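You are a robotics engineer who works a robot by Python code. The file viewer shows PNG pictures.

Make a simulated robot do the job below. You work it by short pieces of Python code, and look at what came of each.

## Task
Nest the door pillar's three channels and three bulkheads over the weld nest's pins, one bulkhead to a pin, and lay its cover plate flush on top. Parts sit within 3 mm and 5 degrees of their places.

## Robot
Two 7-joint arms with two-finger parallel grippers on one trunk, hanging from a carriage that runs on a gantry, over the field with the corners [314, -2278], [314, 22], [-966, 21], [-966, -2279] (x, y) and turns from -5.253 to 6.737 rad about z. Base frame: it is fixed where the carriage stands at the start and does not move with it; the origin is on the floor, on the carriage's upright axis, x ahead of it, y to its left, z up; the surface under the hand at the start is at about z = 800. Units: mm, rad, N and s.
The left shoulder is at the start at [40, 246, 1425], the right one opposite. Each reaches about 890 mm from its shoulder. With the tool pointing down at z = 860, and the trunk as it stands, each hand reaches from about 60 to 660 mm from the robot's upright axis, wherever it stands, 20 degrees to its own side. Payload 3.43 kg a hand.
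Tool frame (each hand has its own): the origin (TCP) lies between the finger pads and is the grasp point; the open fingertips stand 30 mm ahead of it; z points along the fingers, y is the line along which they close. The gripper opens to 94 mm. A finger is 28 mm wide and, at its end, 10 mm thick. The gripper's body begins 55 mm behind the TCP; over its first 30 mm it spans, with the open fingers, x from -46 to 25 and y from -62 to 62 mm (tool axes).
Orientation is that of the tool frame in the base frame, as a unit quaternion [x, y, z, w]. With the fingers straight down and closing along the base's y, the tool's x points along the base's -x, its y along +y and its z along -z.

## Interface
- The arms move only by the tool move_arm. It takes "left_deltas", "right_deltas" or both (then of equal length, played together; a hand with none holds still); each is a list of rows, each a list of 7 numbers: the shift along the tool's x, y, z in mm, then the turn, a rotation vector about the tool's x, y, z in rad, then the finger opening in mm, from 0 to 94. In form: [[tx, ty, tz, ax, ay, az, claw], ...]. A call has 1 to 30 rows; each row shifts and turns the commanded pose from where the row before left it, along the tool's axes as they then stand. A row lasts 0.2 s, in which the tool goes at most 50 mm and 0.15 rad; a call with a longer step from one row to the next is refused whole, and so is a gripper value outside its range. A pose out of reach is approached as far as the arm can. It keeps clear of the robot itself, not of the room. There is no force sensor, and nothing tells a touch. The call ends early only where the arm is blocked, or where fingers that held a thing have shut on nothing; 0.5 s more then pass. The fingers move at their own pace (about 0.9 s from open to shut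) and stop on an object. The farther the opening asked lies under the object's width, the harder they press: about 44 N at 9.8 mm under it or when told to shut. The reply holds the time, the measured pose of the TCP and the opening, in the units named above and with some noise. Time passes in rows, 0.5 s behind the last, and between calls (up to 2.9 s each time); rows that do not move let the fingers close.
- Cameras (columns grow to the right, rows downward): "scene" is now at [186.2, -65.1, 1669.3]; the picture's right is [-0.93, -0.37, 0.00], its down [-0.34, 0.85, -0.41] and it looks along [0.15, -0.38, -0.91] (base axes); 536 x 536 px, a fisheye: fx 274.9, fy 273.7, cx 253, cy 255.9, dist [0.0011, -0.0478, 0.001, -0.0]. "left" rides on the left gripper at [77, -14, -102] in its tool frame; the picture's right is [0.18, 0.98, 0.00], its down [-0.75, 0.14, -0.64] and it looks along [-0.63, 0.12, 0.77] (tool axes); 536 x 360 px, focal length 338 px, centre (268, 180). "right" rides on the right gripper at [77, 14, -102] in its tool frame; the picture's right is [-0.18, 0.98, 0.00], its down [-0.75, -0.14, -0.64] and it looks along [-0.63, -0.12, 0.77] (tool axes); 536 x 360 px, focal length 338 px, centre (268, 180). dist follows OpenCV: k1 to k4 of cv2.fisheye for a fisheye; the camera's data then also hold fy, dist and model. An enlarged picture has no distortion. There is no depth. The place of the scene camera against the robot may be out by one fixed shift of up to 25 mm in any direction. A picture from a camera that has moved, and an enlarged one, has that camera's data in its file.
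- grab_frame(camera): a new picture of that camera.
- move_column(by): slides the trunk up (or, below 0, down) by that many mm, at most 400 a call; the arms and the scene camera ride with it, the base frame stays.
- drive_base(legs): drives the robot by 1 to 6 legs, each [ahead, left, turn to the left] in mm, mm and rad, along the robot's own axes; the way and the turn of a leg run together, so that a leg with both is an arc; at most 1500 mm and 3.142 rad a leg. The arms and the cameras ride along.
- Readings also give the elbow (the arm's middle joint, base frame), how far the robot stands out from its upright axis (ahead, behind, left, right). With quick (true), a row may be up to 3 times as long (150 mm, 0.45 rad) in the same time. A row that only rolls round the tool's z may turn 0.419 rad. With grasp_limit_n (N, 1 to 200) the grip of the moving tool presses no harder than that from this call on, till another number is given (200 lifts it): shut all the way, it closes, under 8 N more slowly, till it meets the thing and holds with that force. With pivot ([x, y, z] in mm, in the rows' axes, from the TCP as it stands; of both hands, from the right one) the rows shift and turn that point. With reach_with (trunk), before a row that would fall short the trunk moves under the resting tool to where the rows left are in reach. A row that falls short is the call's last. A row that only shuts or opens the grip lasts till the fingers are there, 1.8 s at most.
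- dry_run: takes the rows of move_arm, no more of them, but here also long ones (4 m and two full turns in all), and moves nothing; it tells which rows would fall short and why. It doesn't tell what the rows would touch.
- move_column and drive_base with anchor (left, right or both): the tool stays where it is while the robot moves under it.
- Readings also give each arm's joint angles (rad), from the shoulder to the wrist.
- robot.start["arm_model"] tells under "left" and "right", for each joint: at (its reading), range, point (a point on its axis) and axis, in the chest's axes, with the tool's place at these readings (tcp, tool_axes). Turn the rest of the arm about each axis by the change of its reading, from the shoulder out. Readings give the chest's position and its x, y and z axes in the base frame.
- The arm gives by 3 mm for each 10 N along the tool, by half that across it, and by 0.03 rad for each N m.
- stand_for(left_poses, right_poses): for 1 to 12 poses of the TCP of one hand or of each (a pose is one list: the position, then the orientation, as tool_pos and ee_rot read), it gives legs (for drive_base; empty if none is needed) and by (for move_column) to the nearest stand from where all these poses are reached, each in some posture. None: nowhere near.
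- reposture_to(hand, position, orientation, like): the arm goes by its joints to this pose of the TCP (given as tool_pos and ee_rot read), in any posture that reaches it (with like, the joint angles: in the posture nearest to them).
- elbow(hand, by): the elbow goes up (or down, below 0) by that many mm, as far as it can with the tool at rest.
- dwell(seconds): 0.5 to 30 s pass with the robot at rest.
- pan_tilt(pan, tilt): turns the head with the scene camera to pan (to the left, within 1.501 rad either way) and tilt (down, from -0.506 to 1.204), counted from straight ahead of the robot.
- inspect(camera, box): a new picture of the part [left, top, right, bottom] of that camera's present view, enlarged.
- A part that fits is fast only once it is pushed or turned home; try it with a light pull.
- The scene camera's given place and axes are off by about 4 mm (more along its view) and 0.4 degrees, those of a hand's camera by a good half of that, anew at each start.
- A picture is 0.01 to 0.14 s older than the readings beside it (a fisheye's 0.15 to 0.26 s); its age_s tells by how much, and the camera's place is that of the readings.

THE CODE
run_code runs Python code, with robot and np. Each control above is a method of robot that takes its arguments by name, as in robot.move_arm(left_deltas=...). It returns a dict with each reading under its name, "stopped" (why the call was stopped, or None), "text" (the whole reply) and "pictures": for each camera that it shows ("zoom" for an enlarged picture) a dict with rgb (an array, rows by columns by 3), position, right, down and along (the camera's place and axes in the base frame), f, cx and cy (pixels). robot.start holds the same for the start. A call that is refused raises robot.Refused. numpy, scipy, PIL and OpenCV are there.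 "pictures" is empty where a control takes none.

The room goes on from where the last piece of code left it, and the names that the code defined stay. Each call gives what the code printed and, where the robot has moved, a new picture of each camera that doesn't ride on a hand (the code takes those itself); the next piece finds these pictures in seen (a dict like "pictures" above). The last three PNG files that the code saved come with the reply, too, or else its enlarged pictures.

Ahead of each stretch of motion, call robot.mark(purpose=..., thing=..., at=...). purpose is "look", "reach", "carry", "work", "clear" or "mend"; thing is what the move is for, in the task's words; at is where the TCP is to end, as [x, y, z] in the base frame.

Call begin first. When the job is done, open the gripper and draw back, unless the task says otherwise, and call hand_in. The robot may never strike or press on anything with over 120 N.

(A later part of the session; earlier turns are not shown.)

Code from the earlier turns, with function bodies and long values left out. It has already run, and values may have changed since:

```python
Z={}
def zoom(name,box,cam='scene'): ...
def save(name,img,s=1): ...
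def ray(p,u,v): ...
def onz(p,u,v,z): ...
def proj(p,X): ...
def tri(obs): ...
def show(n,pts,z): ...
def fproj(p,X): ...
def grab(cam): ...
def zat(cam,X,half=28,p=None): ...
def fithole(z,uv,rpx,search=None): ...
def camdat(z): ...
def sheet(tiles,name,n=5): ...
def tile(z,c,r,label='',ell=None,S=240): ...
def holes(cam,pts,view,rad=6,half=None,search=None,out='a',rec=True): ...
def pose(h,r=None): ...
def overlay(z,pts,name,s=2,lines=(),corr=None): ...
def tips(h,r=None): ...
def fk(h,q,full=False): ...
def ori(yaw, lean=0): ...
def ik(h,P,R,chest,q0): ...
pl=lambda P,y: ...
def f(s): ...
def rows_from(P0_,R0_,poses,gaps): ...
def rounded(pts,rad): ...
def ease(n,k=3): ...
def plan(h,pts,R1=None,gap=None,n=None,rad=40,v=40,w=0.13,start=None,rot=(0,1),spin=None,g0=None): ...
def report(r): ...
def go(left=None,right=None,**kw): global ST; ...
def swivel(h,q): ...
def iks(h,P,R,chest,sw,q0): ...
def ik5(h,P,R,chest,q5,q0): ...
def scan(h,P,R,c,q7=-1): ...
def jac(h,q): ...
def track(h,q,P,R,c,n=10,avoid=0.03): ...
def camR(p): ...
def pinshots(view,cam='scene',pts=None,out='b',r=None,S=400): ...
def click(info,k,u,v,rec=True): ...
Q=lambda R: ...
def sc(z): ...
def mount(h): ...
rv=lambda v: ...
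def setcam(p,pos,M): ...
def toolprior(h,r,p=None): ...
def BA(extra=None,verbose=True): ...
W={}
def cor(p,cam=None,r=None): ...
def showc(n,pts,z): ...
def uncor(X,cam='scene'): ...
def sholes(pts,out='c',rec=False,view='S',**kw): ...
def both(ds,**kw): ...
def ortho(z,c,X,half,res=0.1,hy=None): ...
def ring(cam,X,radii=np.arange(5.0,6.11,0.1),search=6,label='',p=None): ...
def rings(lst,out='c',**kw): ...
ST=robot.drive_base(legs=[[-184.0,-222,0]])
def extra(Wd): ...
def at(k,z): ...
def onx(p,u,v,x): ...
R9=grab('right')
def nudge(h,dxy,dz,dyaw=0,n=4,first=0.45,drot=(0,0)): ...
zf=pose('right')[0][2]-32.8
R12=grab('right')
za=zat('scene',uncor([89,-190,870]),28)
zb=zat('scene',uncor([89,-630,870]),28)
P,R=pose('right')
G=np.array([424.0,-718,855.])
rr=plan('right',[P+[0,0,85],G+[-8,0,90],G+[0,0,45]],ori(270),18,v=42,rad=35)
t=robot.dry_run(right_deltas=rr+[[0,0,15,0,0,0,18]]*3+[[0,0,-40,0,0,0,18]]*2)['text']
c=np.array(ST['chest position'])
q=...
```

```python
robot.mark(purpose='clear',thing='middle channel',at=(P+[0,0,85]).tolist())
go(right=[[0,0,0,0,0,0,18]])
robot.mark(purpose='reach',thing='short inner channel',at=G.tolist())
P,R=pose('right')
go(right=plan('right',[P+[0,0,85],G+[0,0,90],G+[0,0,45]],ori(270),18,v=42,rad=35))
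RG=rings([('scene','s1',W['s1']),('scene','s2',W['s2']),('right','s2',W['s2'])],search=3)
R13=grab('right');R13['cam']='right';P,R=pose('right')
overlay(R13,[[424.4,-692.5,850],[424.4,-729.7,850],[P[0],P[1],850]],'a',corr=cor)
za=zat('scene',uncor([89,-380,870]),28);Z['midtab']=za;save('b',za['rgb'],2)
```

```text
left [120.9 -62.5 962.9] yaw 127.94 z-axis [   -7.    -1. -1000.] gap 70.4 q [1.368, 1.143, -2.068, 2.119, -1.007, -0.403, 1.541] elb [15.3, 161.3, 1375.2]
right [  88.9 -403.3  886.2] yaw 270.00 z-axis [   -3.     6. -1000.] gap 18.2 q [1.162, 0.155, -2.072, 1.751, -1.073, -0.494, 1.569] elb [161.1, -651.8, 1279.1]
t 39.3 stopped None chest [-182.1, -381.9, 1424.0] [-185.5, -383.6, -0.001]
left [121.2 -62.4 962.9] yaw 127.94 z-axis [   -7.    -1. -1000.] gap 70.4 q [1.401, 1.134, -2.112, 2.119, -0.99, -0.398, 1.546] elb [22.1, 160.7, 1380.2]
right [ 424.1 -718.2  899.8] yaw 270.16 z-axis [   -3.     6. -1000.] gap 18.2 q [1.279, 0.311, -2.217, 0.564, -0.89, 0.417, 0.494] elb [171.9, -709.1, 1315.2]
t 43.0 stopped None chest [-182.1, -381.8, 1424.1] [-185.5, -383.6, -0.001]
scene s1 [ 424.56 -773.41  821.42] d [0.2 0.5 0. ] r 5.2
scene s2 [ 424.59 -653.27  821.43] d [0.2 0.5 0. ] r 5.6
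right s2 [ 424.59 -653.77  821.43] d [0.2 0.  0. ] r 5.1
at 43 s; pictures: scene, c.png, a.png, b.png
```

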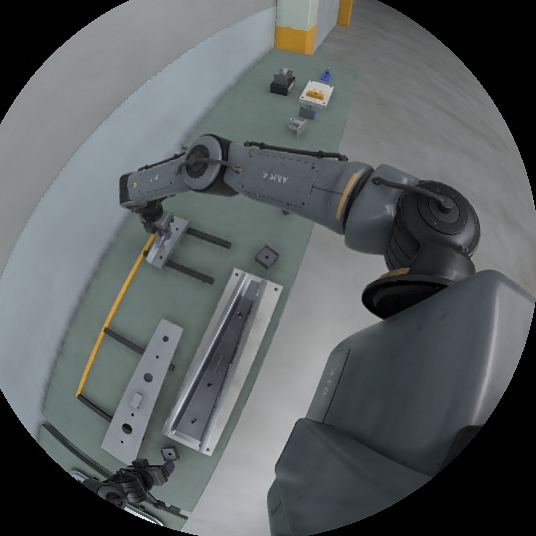

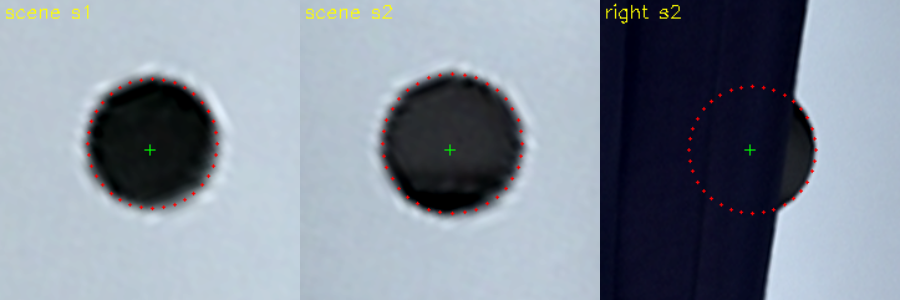

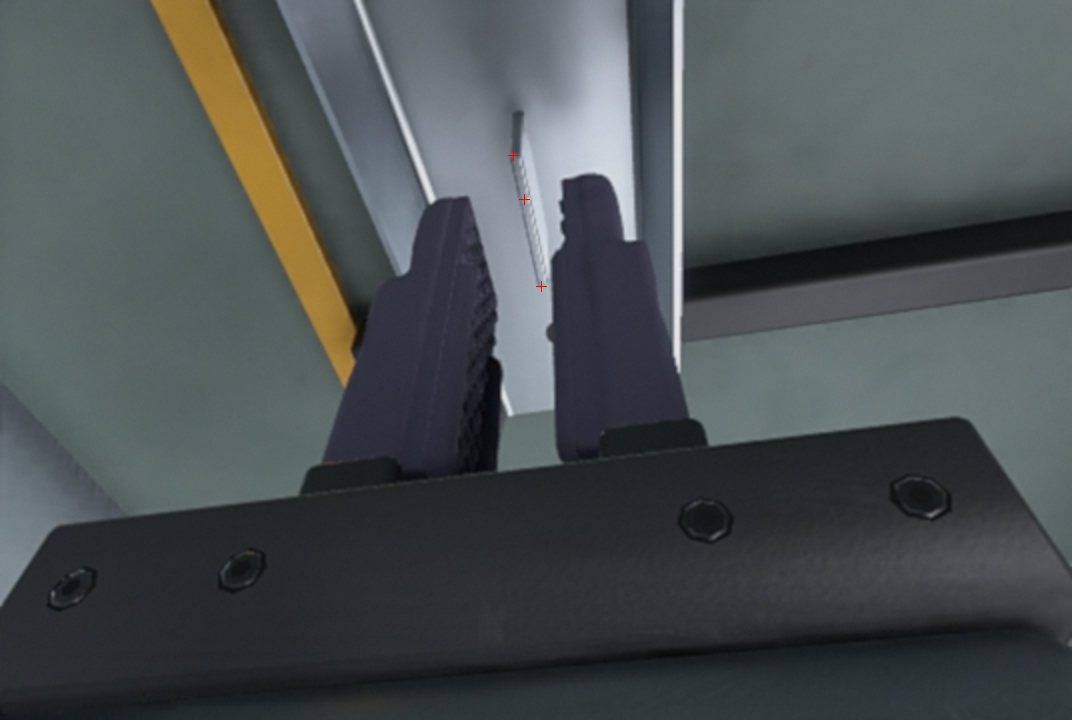

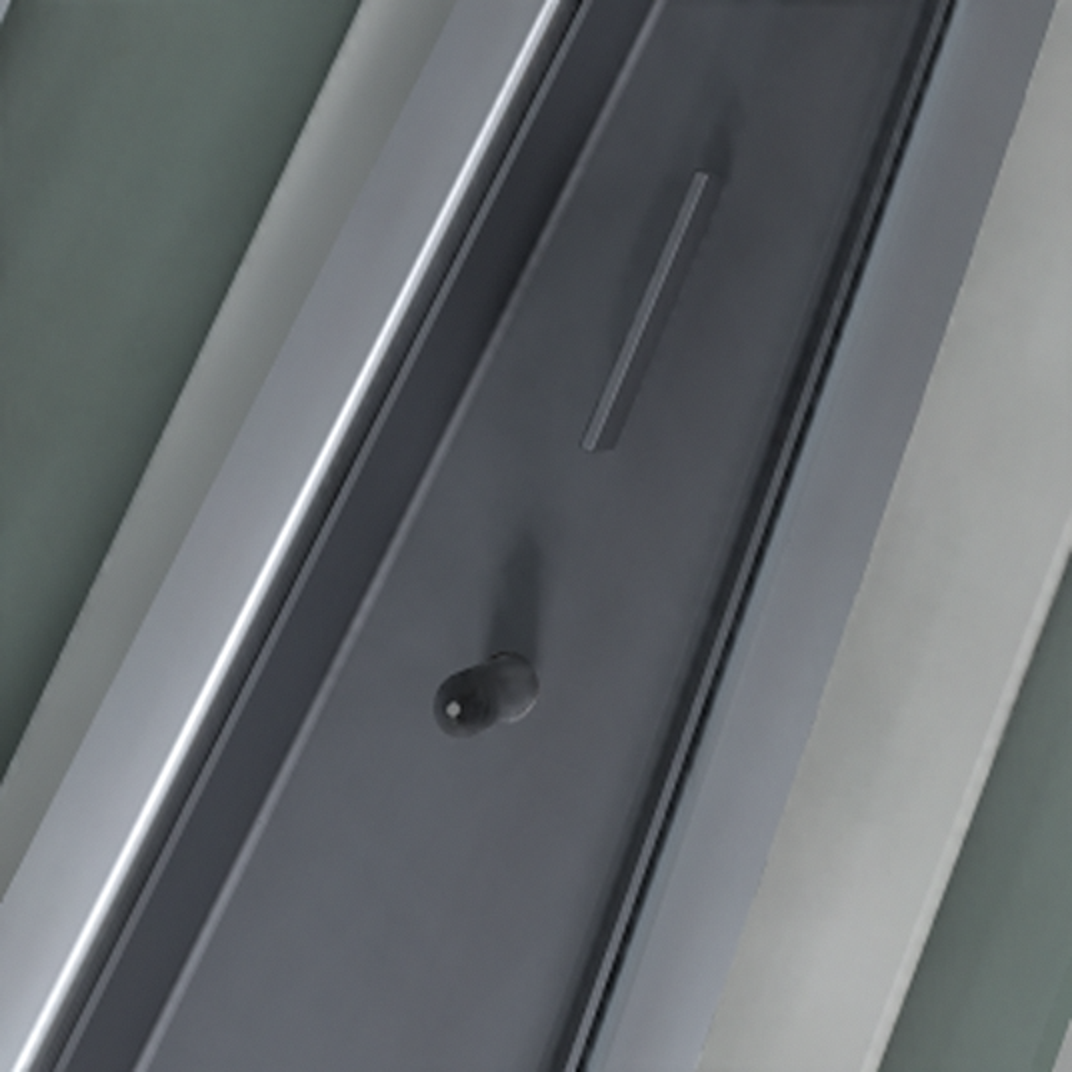

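```python
G=np.array([424.5,-718,855.5])
rr=plan('right',[G],ori(270),18,n=5);t=robot.dry_run(right_deltas=rr)['text'];print(t)
if t.startswith('every'):
    go(right=rr)
    if np.linalg.norm(pose('right')[0]-G)<3:
        go(right=[[0,0,0,0,0,0,0]])
    RG=rings([('scene','s1',W['s1']),('scene','s2',W['s2'])],search=3)
    PG,RGm=pose('right');HS={k:RG['scene',k]['Y'] for k in('s1','s2')}
    R14=grab('right');save('a',R14['rgb'],2)
```

```text
every row is in reach
left [121.3 -62.5 962.8] yaw 127.94 z-axis [   -7.    -1. -1000.] gap 70.4 q [1.401, 1.134, -2.112, 2.119, -0.99, -0.398, 1.546] elb [22.1, 160.7, 1380.2]
right [ 424.9 -718.9  855. ] yaw 270.00 z-axis [    1.    -4. -1000.] gap 18.2 q [1.121, 0.141, -2.541, 0.236, -0.653, 0.709, 0.7] elb [150.7, -659.6, 1255.2]
t 44.6 stopped None chest [-182.1, -381.9, 1424.1] [-185.5, -383.6, -0.001]
left [121.2 -62.4 962.9] yaw 127.94 z-axis [   -7.    -1. -1000.] gap 70.4 q [1.401, 1.134, -2.112, 2.119, -0.99, -0.398, 1.546] elb [22.1, 160.7, 1380.2]
right [ 424.6 -718.8  854.8] yaw 270.00 z-axis [    1.    -4. -1000.] gap 2.5 q [1.119, 0.141, -2.541, 0.237, -0.653, 0.709, 0.7] elb [150.7, -659.6, 1255.2]
t 45.4 stopped None chest [-182.1, -381.9, 1424.1] [-185.5, -383.6, -0.001]
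scene s1 [ 425.46 -773.21  821.42] d [1.1 0.7 0. ] r 5.8
scene s2 [ 424.89 -653.17  821.43] d [0.5 0.6 0. ] r 5.6
at 45 s; pictures: scene, c.png, a.png
```

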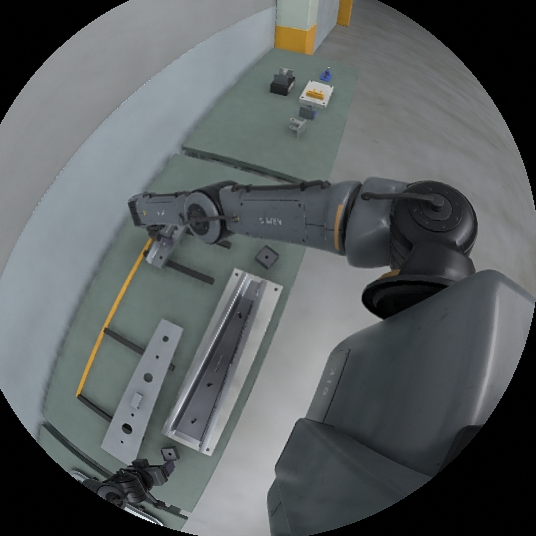

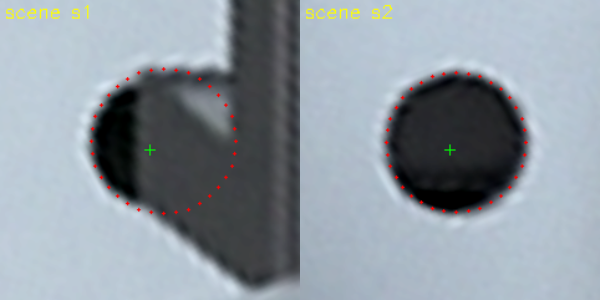

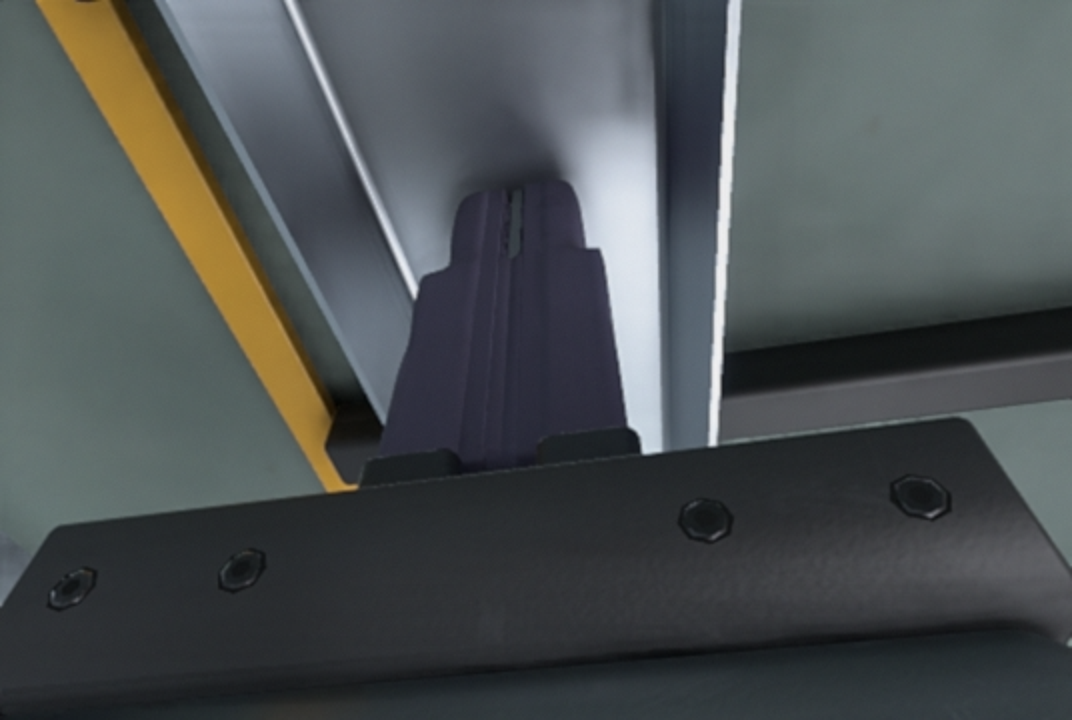

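```python
P,R=pose('right');TG=np.array([89.4,-283.1,957.])
rr=plan('right',[P+[-10,10,118],TG+[0,0,22],TG],ori(90),n=30,rad=[70,14],rot=(0.05,0.93),spin=180)
t=robot.dry_run(right_deltas=rr)['text'];print(t,np.abs(rr).max(0))
if t.startswith('every'):
    robot.mark(purpose='carry',thing='short inner channel',at=[TG[0],TG[1],888])
    go(right=rr)
    zf=pose('right')[0][2]-33.4
    RG=rings([('scene',k,at(p_,zf)) for k,p_ in(('s2','p2'),('s1','p3'))],search=6)
    R11=grab('right');save('a',np.hstack([R11['rgb'],np.clip(128+2*(R11['rgb'].astype(int)-R14['rgb']),0,255).astype(np.uint8)]))
    za=zat('scene',uncor([89,-283,925]),48);save('b',za['rgb'],2)
```

```text
every row is in reach [23.61 23.63 23.33  0.    0.    0.13  0.  ]
left [121.2 -62.4 962.9] yaw 127.94 z-axis [   -7.    -1. -1000.] gap 70.4 q [1.401, 1.134, -2.112, 2.119, -0.988, -0.398, 1.546] elb [22.2, 160.6, 1380.7]
right [  91.5 -281.8  955.9] yaw 89.68 z-axis [    3.    -6. -1000.] gap 2.5 q [1.37, -0.23, -2.066, 1.621, -1.134, -0.22, -1.285] elb [171.4, -524.3, 1349.2]
t 51.9 stopped None chest [-182.1, -381.9, 1424.4] [-185.5, -383.6, -0.001]
scene s2 [  89.28 -346.85  922.5 ] d [0.1 1.7 0. ] r 5.7
scene s1 [  88.27 -234.2   922.5 ] d [-0.9 -5.8  0. ] r 5.9
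at 52 s; pictures: scene, c.png, a.png, b.png
```

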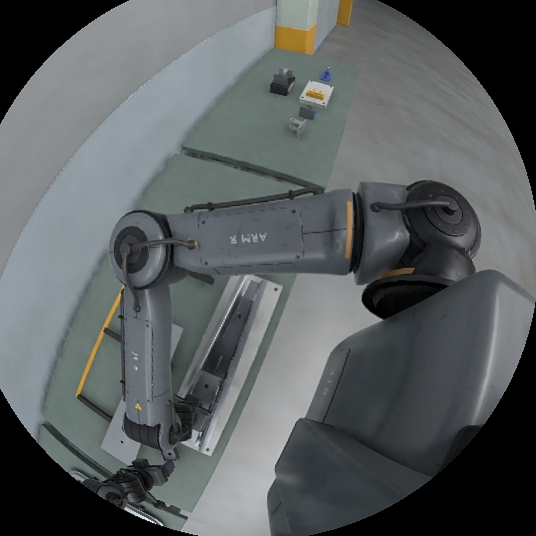

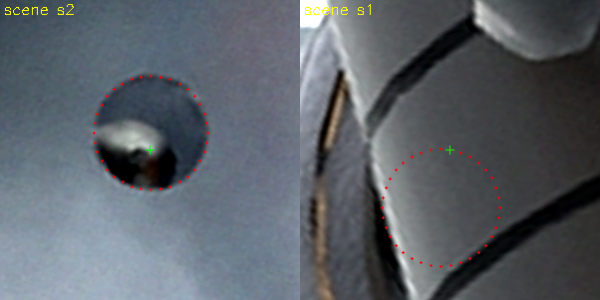

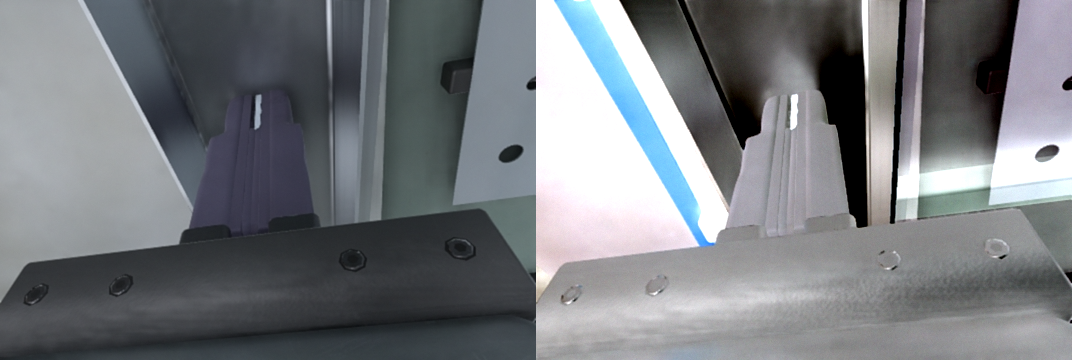

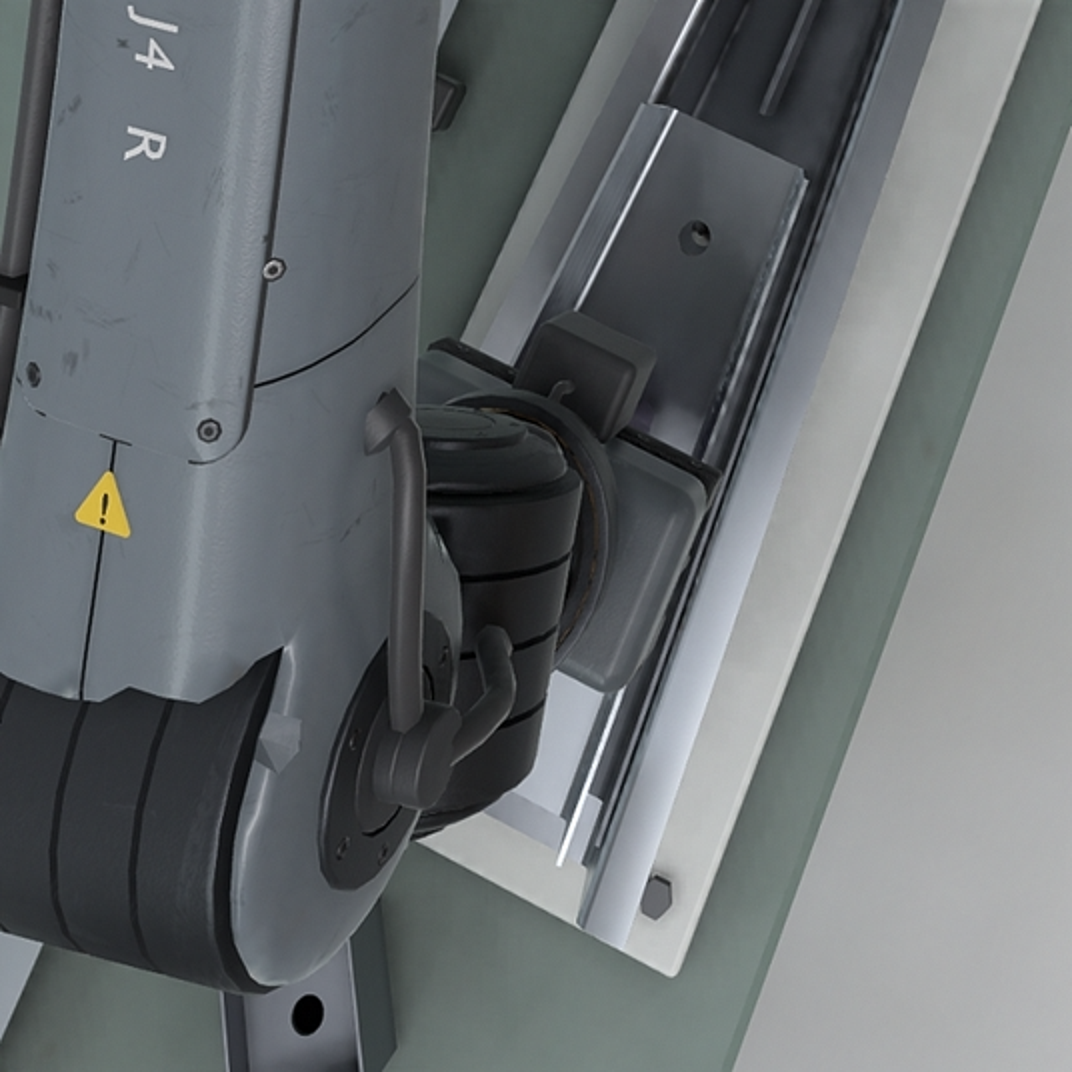

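```python
Z['sh']=za
showc('sh',dict(w=(561,864),n=(807,181),nf=(645,102)),zf+31)
showc('a',dict(m1=(318,219),m2=(495,273),m3=(164,566),m4=(306,610)),852.4)
save('a',zat('left',[89,-200,930],90)['rgb'],2)
```

```text
sh 953.5 {'w': (48.0, -182.7), 'n': (57.0, -381.2), 'nf': (120.5, -382.6)} mean [  75.16 -315.49]
a 852.4 {'m1': (466.5, -818.4), 'm2': (382.6, -818.5), 'm3': (455.5, -618.1), 'm4': (392.8, -619.6)} mean [ 424.35 -718.65]
at 52 s; pictures: a.png
```

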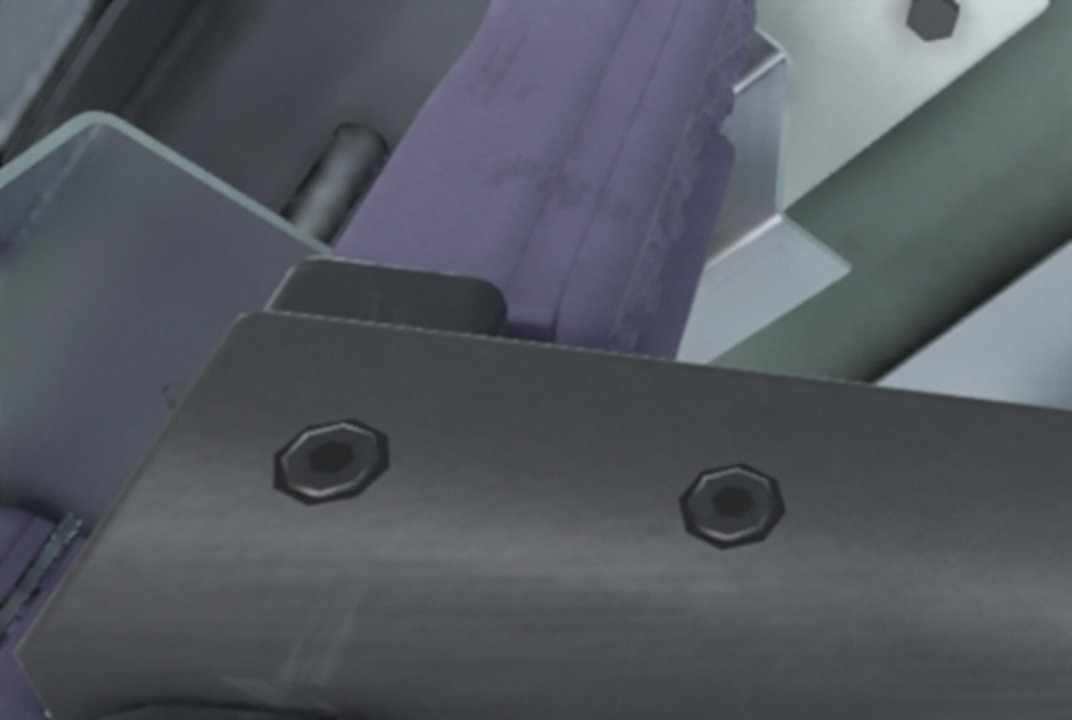

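```python
go(right=nudge('right',[0,-0.6],887.3-956,0.001,n=13,first=0.1))
R11=grab('right');save('a',np.hstack([R11['rgb'],np.clip(128+2*(R11['rgb'].astype(int)-R14['rgb']),0,255).astype(np.uint8)]))
za=zat('scene',uncor([89,-283,870]),45);save('b',za['rgb'],2)
save('c',zat('left',[89,-190,860],110)['rgb'],2)
```

```text
left [120.9 -62.8 962.6] yaw 127.94 z-axis [   -7.    -1. -1000.] gap 70.4 q [1.401, 1.133, -2.112, 2.119, -0.988, -0.398, 1.546] elb [22.2, 160.6, 1380.7]
right [  90.  -283.2  888.6] yaw 90.00 z-axis [    1.     4. -1000.] gap 2.5 q [1.171, -0.209, -2.084, 1.436, -1.094, -0.333, -1.477] elb [148.9, -530.1, 1284.6]
t 54.8 stopped None chest [-182.3, -382.1, 1424.5] [-185.5, -383.6, -0.001]
at 55 s; pictures: scene, a.png, b.png, c.png
```

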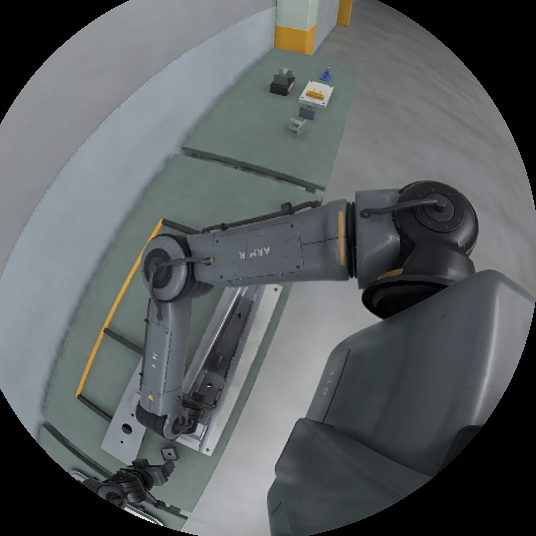

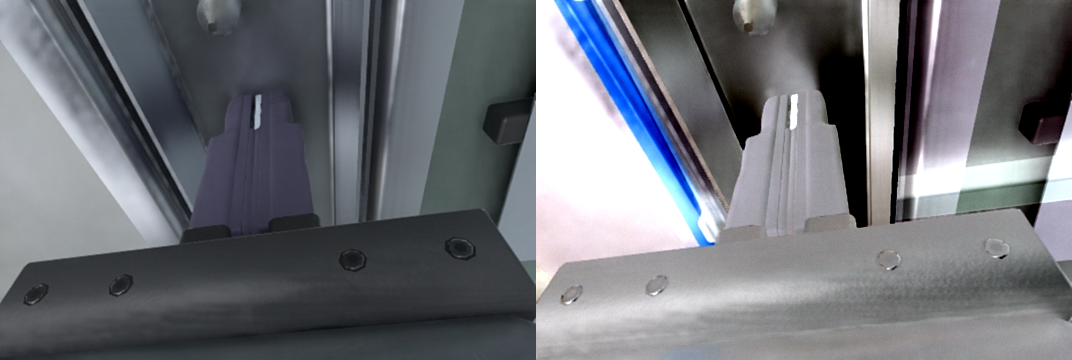

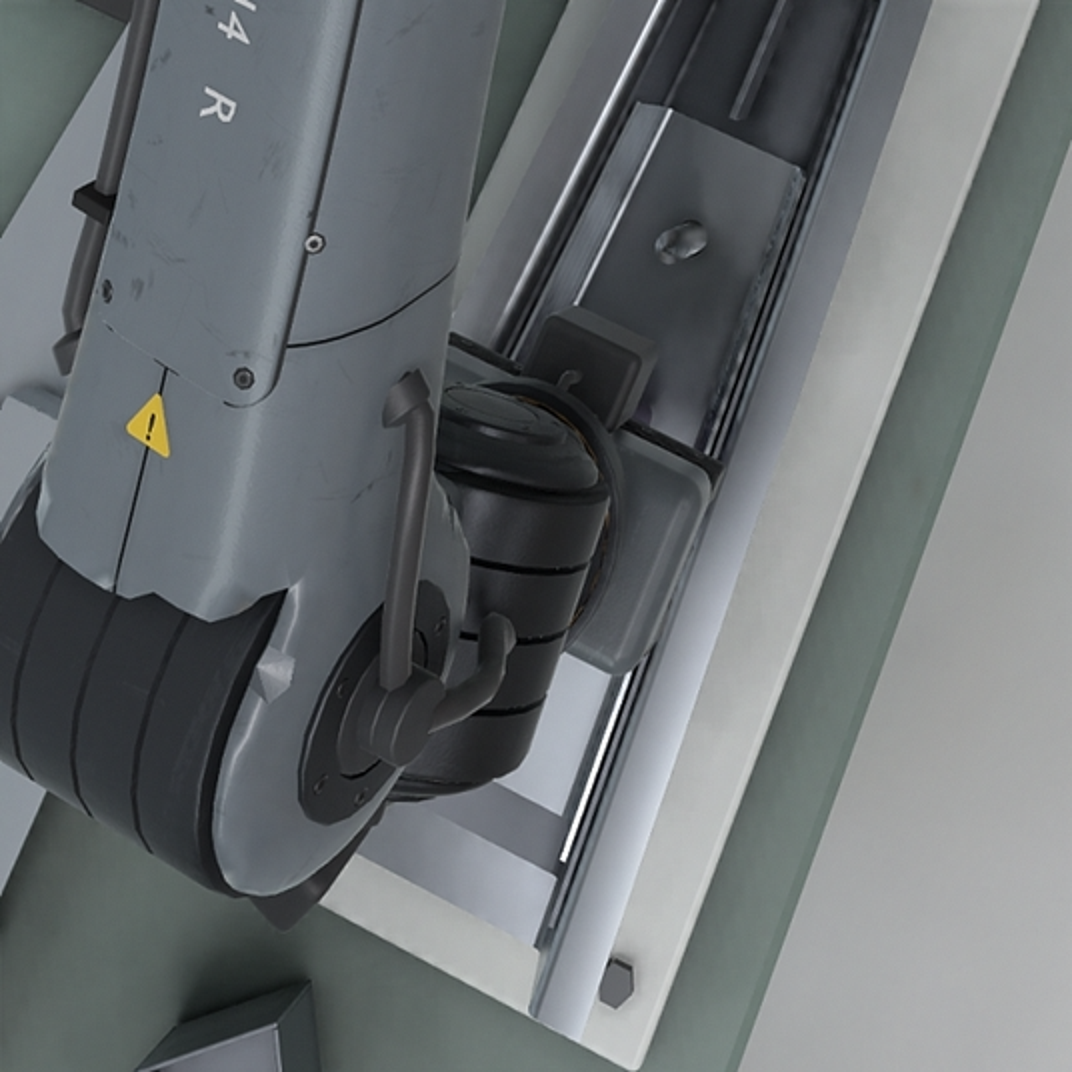

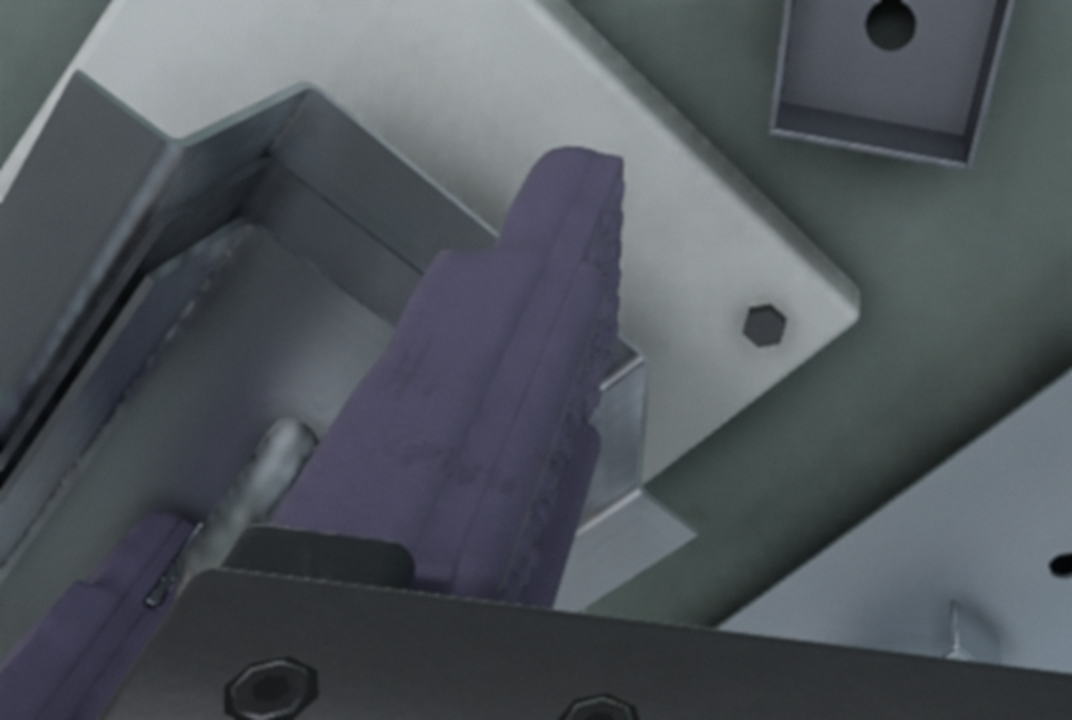

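```python
cs=showc('d',dict(a=(249,821),b=(371,687),c=(555,805),d=(434,941)),832.5);cs2=showc('d',dict(e=(509,219),f=(603,187),g=(663,266),h=(569,297)),832.5)
def sq(cs):
    c=np.array(list(cs.values()) if isinstance(cs,dict) else cs)[:,:2];e=np.roll(c,-1,0)-c
    print('centre',c.mean(0),'sides',np.linalg.norm(e,axis=1),'ang',np.degrees(np.arctan2(e[:,1],e[:,0]))%90)
sq(cs);sq(cs2)
P,R=pose('right');G=np.array([88.4,-793,848.])
def mk():
    P,R=pose('right')
    rr=plan('right',[P+[0,0,85],G+[0,0,125],G+[0,0,60]],ori(340),76,v=42,rad=[25,45],rot=(0.12,0.95),spin=-110)
    for r_ in rr[:3]: r_[6]=18
    return rr
rr=mk();t=robot.dry_run(right_deltas=rr)['text'];print(t,len(rr))
if t.startswith('every'):
    robot.mark(purpose='clear',thing='short inner channel',at=(P+[0,0,85]).tolist())
    go(right=[[0,0,0,0,0,0,18]])
    robot.mark(purpose='reach',thing='large bulkhead',at=G.tolist())
    go(right=mk())
    zb=zat('right',[88,-793,830],100);Z['blr']=zb;save('a',zb['rgb'],2)
    za=zat('scene',uncor([89,-290,870]),38);Z['shs']=za;save('b',za['rgb'],2)
```

```text
d 832.5 {'a': (124.5, -775.3), 'b': (105.9, -829.9), 'c': (52.0, -810.2), 'd': (70.8, -756.2)} mean [  88.3 -792.9]
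d 832.5 {'e': (110.6, -1005.8), 'f': (88.8, -1027.7), 'g': (66.6, -1004.8), 'h': (88.3, -983.6)} mean [   88.58 -1005.48]
centre [  88.3 -792.9] sides [57.69 57.41 57.18 56.98] ang [71.15 69.96 70.73 70.47]
centre [   88.58 -1005.48] sides [30.86 31.89 30.33 31.43] ang [45.02 44.11 44.16 45.06]
every row is in reach 21
left [121.2 -62.4 962.9] yaw 127.94 z-axis [   -7.    -1. -1000.] gap 70.4 q [1.401, 1.134, -2.112, 2.119, -0.988, -0.398, 1.546] elb [22.2, 160.6, 1380.7]
right [  91.1 -282.6  887.8] yaw 90.00 z-axis [    7.    -4. -1000.] gap 17.4 q [1.168, -0.216, -2.089, 1.428, -1.1, -0.333, -1.475] elb [150.8, -529.0, 1284.6]
t 55.8 stopped None chest [-182.0, -381.8, 1424.4] [-185.5, -383.6, -0.001]
left [121.2 -62.4 963. ] yaw 127.94 z-axis [   -7.    -1. -1000.] gap 70.4 q [1.403, 1.134, -2.112, 2.121, -0.991, -0.398, 1.548] elb [22.7, 156.8, 1383.1]
right [  88.2 -794.3  906.3] yaw 339.85 z-axis [   -5.     5. -1000.] gap 76.3 q [1.253, 1.319, -2.147, 1.951, -0.745, -0.36, -0.726] elb [-44.2, -950.1, 1374.5]
t 60.4 stopped None chest [-182.1, -381.9, 1423.8] [-185.5, -383.6, -0.001]
at 60 s; pictures: scene, a.png, b.png
```

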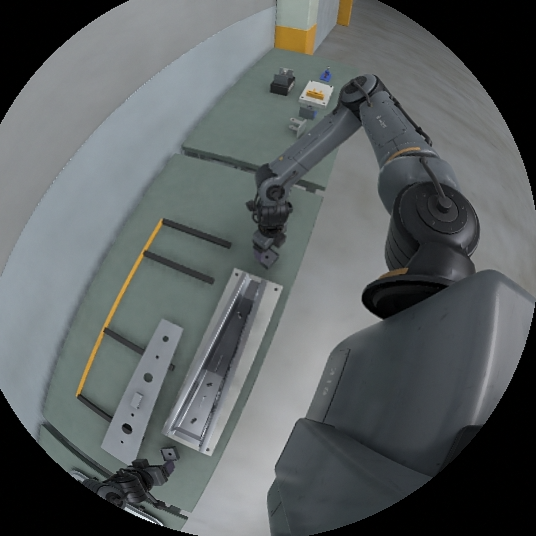

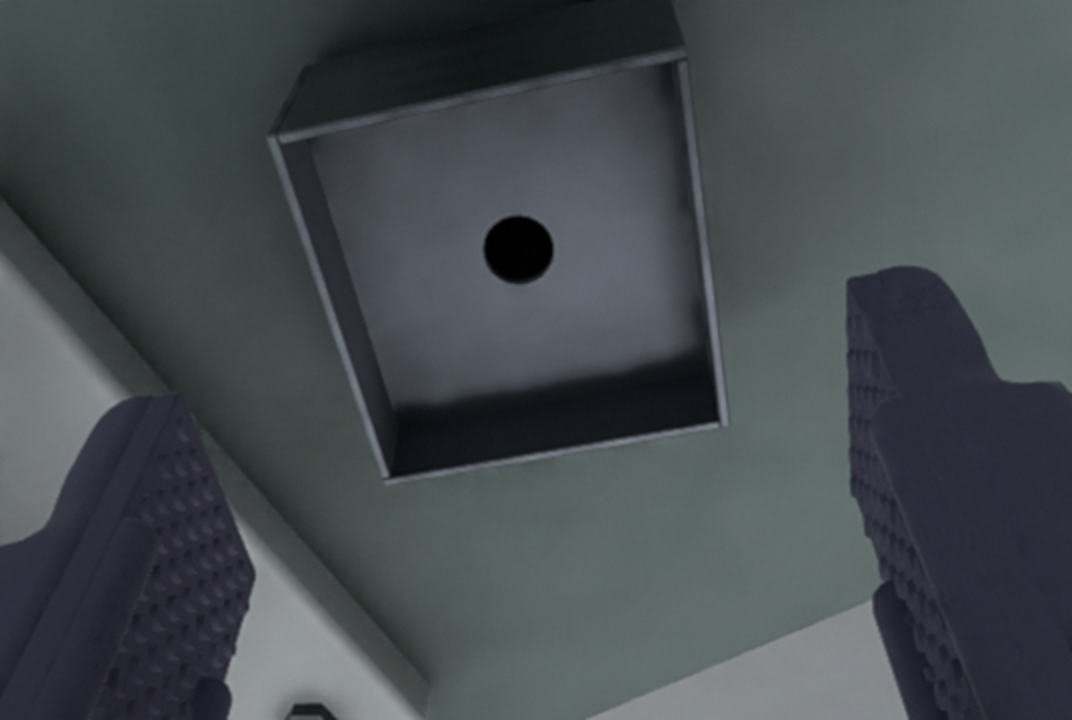

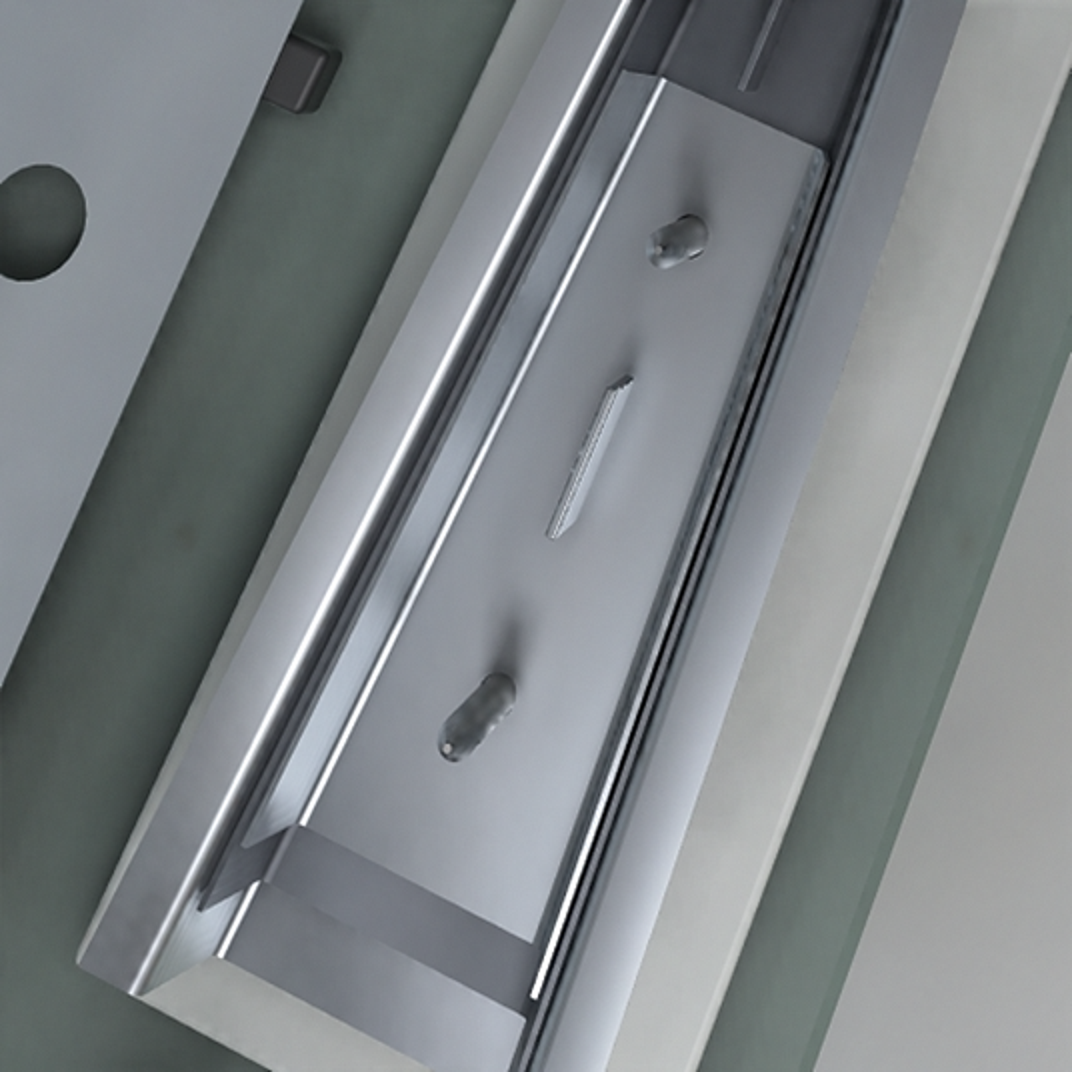

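```python
showc('shs',dict(a=(611,388),b=(551,538)),882);showc('shs',dict(p2=(662,248),p3=(447,748)),910.8)
cr=cor(Z['blr']);cd=cor(Z['d'])
C=[tri([(cr,u/2,v/2),(cd,a/2,b/2)]) for (u,v),(a,b) in zip(((267,136),(687,47),(729,427),(384,485)),((249,821),(371,687),(555,805),(434,941)))]
for c_ in C: print(c_)
sq([c_[0] for c_ in C])
sq([onz(cr,u/2,v/2,832.5) for u,v in ((267,136),(687,47),(729,427),(384,485))])
RG=rings([('scene','bl',W['bl']),('right','bl',W['bl'])],search=3);print(tri([r['obs'] for r in RG.values()]))
# finger profile from the hand picture (face x=+14)
P,R=pose('right')
for u,v in ((847,279),(905,266),(950,290),(997,378),(1062,384)):
    d=R.T@ray(cr,u/2,v/2);o=R.T@(cr['position']-P);print(o+d*(13.8-o[0])/d[0])
```

```text
shs 882 {'a': (90.1, -309.5), 'b': (89.3, -271.9)} mean [  89.71 -290.68]
shs 910.8 {'p2': (88.6, -348.9), 'p3': (89.4, -228.1)} mean [  89.04 -288.5 ]
(array([ 124.9 , -774.37,  833.47]), array([0.31, 0.31]))
(array([ 106.02, -829.09,  833.31]), array([0.06, 0.06]))
(array([  51.75, -809.76,  833.28]), array([0.36, 0.36]))
(array([  70.85, -755.39,  833.56]), array([0.12, 0.12]))
centre [  88.38 -792.15] sides [57.89 57.61 57.63 57.28] ang [70.97 70.4  70.65 70.65]
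centre [  88.01 -791.93] sides [58.29 58.25 58.14 58.07] ang [70.77 70.65 70.6  70.79]
scene bl [  88.66 -792.28  817.07] d [0.3 0.7 0. ] r 5.6
right bl [  88.16 -791.98  817.07] d [-0.2  1.   0. ] r 5.7
(array([  88.49, -792.07,  817.74]), array([0.12, 0.12]))
[13.8  38.89 29.1 ]
[13.8  45.39 29.88]
[13.8  48.37 22.32]
[13.8  47.8   2.93]
[13.8  52.79  0.06]
at 60 s; pictures: c.png
```

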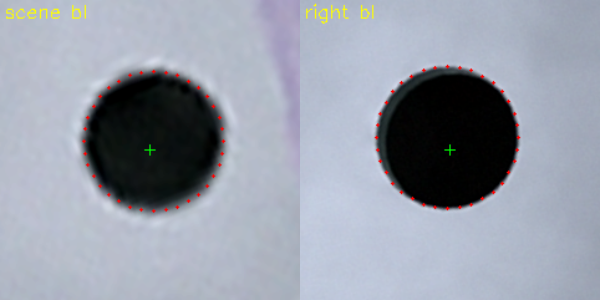

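```python
G=np.array([88.4,-792.1,850.])
go(right=plan('right',[G],ori(340.7),72,n=5))
go(right=[[0,0,0,0,0,0,0]],grasp_limit_n=25)
PG,RGm=pose('right')
RG=rings([('scene','bl',np.array([88.5,-792.1,817.7])),('right','bl',np.array([88.5,-792.1,817.7]))],search=3)
HB=RGm.T@(RG['right','bl']['Y']-PG);print(HB)
R15=grab('right');save('a',R15['rgb'],2)
Rt=ori(360+ (np.degrees(np.arctan2(RGm[1,0],RGm[0,0]))%360-340.7)*0)
TG=at('p3',935)-Rt@HB;print(TG)
rr=plan('right',[PG+[0,0,135],np.r_[TG[:2],985],TG],Rt,v=40,rad=[55,12])
print(robot.dry_run(right_deltas=rr+[[0,0,20,0,0,0,0]]*3)['text'],len(rr))
```

```text
left [121.3 -62.4 962.9] yaw 127.94 z-axis [   -7.    -1. -1000.] gap 70.4 q [1.403, 1.134, -2.112, 2.121, -0.99, -0.398, 1.548] elb [22.7, 156.8, 1383.1]
right [  87.8 -790.3  850.4] yaw 340.89 z-axis [    2.     2. -1000.] gap 72.6 q [1.082, 1.204, -2.114, 1.801, -0.599, -0.363, -0.782] elb [-21.9, -935.9, 1340.0]
t 61.9 stopped None chest [-182.1, -381.9, 1423.8] [-185.5, -383.6, -0.001]
left [121.2 -62.4 962.9] yaw 127.94 z-axis [   -7.    -1. -1000.] gap 70.4 q [1.403, 1.134, -2.112, 2.121, -0.99, -0.398, 1.548] elb [22.7, 156.8, 1383.1]
right [  87.8 -790.2  850.4] yaw 340.89 z-axis [    2.    -0. -1000.] gap 57.3 q [1.082, 1.203, -2.114, 1.801, -0.6, -0.365, -0.78] elb [-21.7, -932.7, 1342.5]
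t 63.6 stopped None chest [-182.1, -381.9, 1423.8] [-185.5, -383.6, -0.001]
scene bl [  87.9 -791.9  817.7] d [-0.6  0.2  0. ] r 5.1
right bl [  89.  -791.3  817.7] d [0.5 0.8 0. ] r 5.7
[ 1.43  0.66 32.7 ]
[  87.74 -227.74  967.7 ]
every row is in reach 20
at 64 s; pictures: scene, c.png, a.png
```

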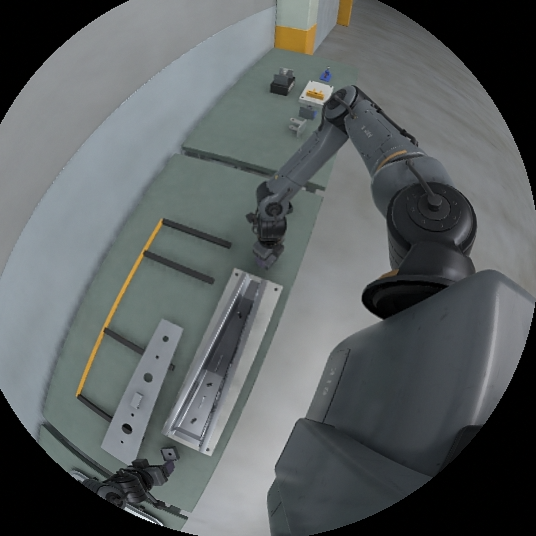

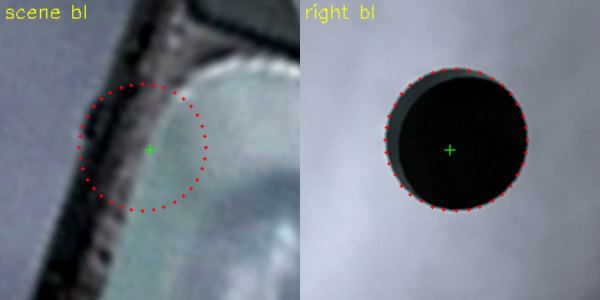

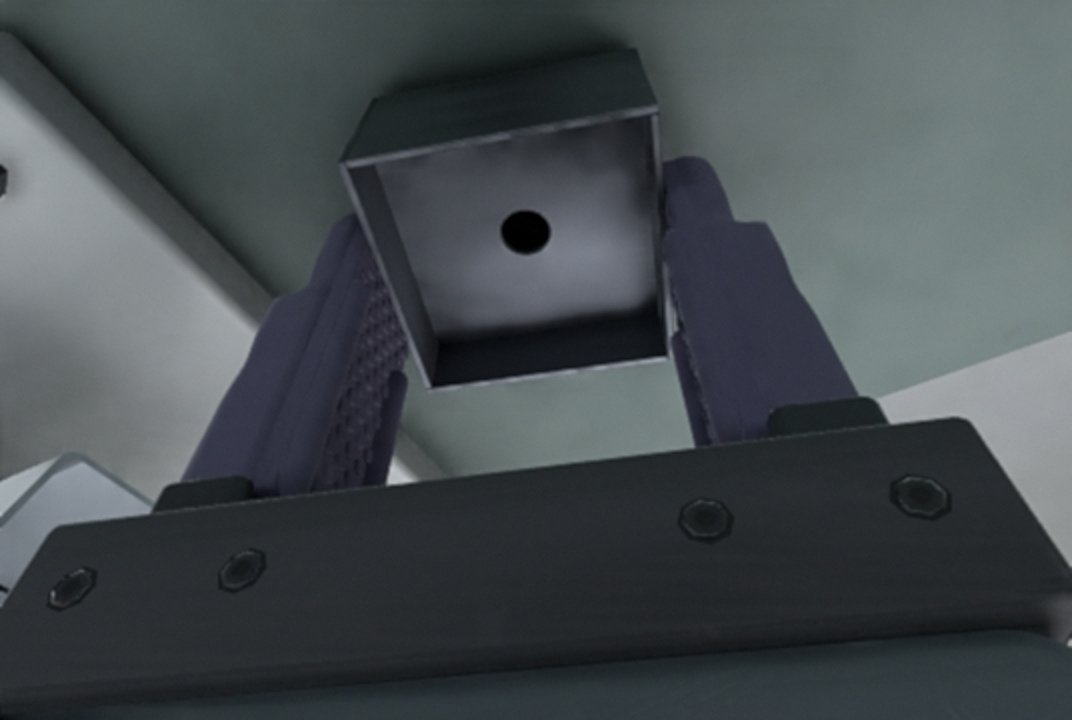

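```python
HB=np.array([1.0,0.1,32.7]);TG=at('p3',913.5)-Rt@HB
rr=plan('right',[PG+[0,0,135],np.r_[TG[:2],985],TG],Rt,v=40,rad=[55,18])
robot.mark(purpose='carry',thing='large bulkhead',at=[TG[0],TG[1],905])
go(right=rr)
P,R=pose('right');print('hole by readings',P+R@HB,'pin',W['p3'])
RG=rings([('right','bl',at('p3',P[2]-32.7))],search=4)
R16=grab('right');R16['cam']='right';overlay(R16,[W['p2'],W['p3']],'a',corr=cor)
za=zat('scene',uncor([89,-228,920]),30);save('b',za['rgb'],2)
```

```text
left [121.  -62.6 962.8] yaw 127.94 z-axis [   -7.    -1. -1000.] gap 70.4 q [1.403, 1.134, -2.112, 2.121, -0.99, -0.398, 1.548] elb [22.7, 156.8, 1383.1]
right [  86.3 -778.1  963.1] yaw 344.02 z-axis [    1.    -4. -1000.] gap 41.3 q [1.269, 1.417, -1.984, 2.122, -0.958, -0.394, -0.702] elb [-69.4, -955.8, 1390.2]
t 65.1 stopped stopped in row 5 (right hand): the held thing left the tool; the commanded pose is now the measured one chest [-182.2, -382.0, 1423.8] [-185.5, -383.6, -0.001]
time: 65.1
left_tool_pos: [121.0, -62.6, 962.8]
left_ee_rot: [0.439, 0.899, -0.002, -0.003]
left_finger_gap: 70.4
left_joint angles: [1.403, 1.134, -2.112, 2.121, -0.99, -0.398, 1.548]
left_elbow: [22.7, 156.8, 1383.1]
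right_tool_pos: [86.3, -778.1, 963.1]
right_ee_rot: [0.99, -0.139, 0.001, 0.002]
right_finger_gap: 41.3
right_joint angles: [1.269, 1.417, -1.984, 2.122, -0.958, -0.394, -0.702]
right_elbow: [-69.4, -955.8, 1390.2]
right joints allow a turn about the tool's z of: [3.665, -2.269]
trunk travel left (down, up): [-578.0, 203.0]
robot x, y, heading: [-185.5, -383.6, -0.001]
stands out: [392.0, 94.0, 620.0, 650.0]
chest position: [-182.2, -382.0, 1423.8]
chest axes: [[1.0, -0.0017, -0.0002], [0.0017, 1.0, -0.0001], [0.0002, 0.0001, 1.0]]
head pan, tilt: [-1.189, 1.152]
stopped in row 5 (right hand): the held thing left the tool; the commanded pose is now the measured one
hole by readings [  87.28 -778.61  930.4 ] pin [  89.17 -228.4   910.68]
right bl [  85.17 -224.4   930.4 ] d [-4.  4.  0.] r 5.0
at 67 s; pictures: scene, c.png, a.png, b.png
```

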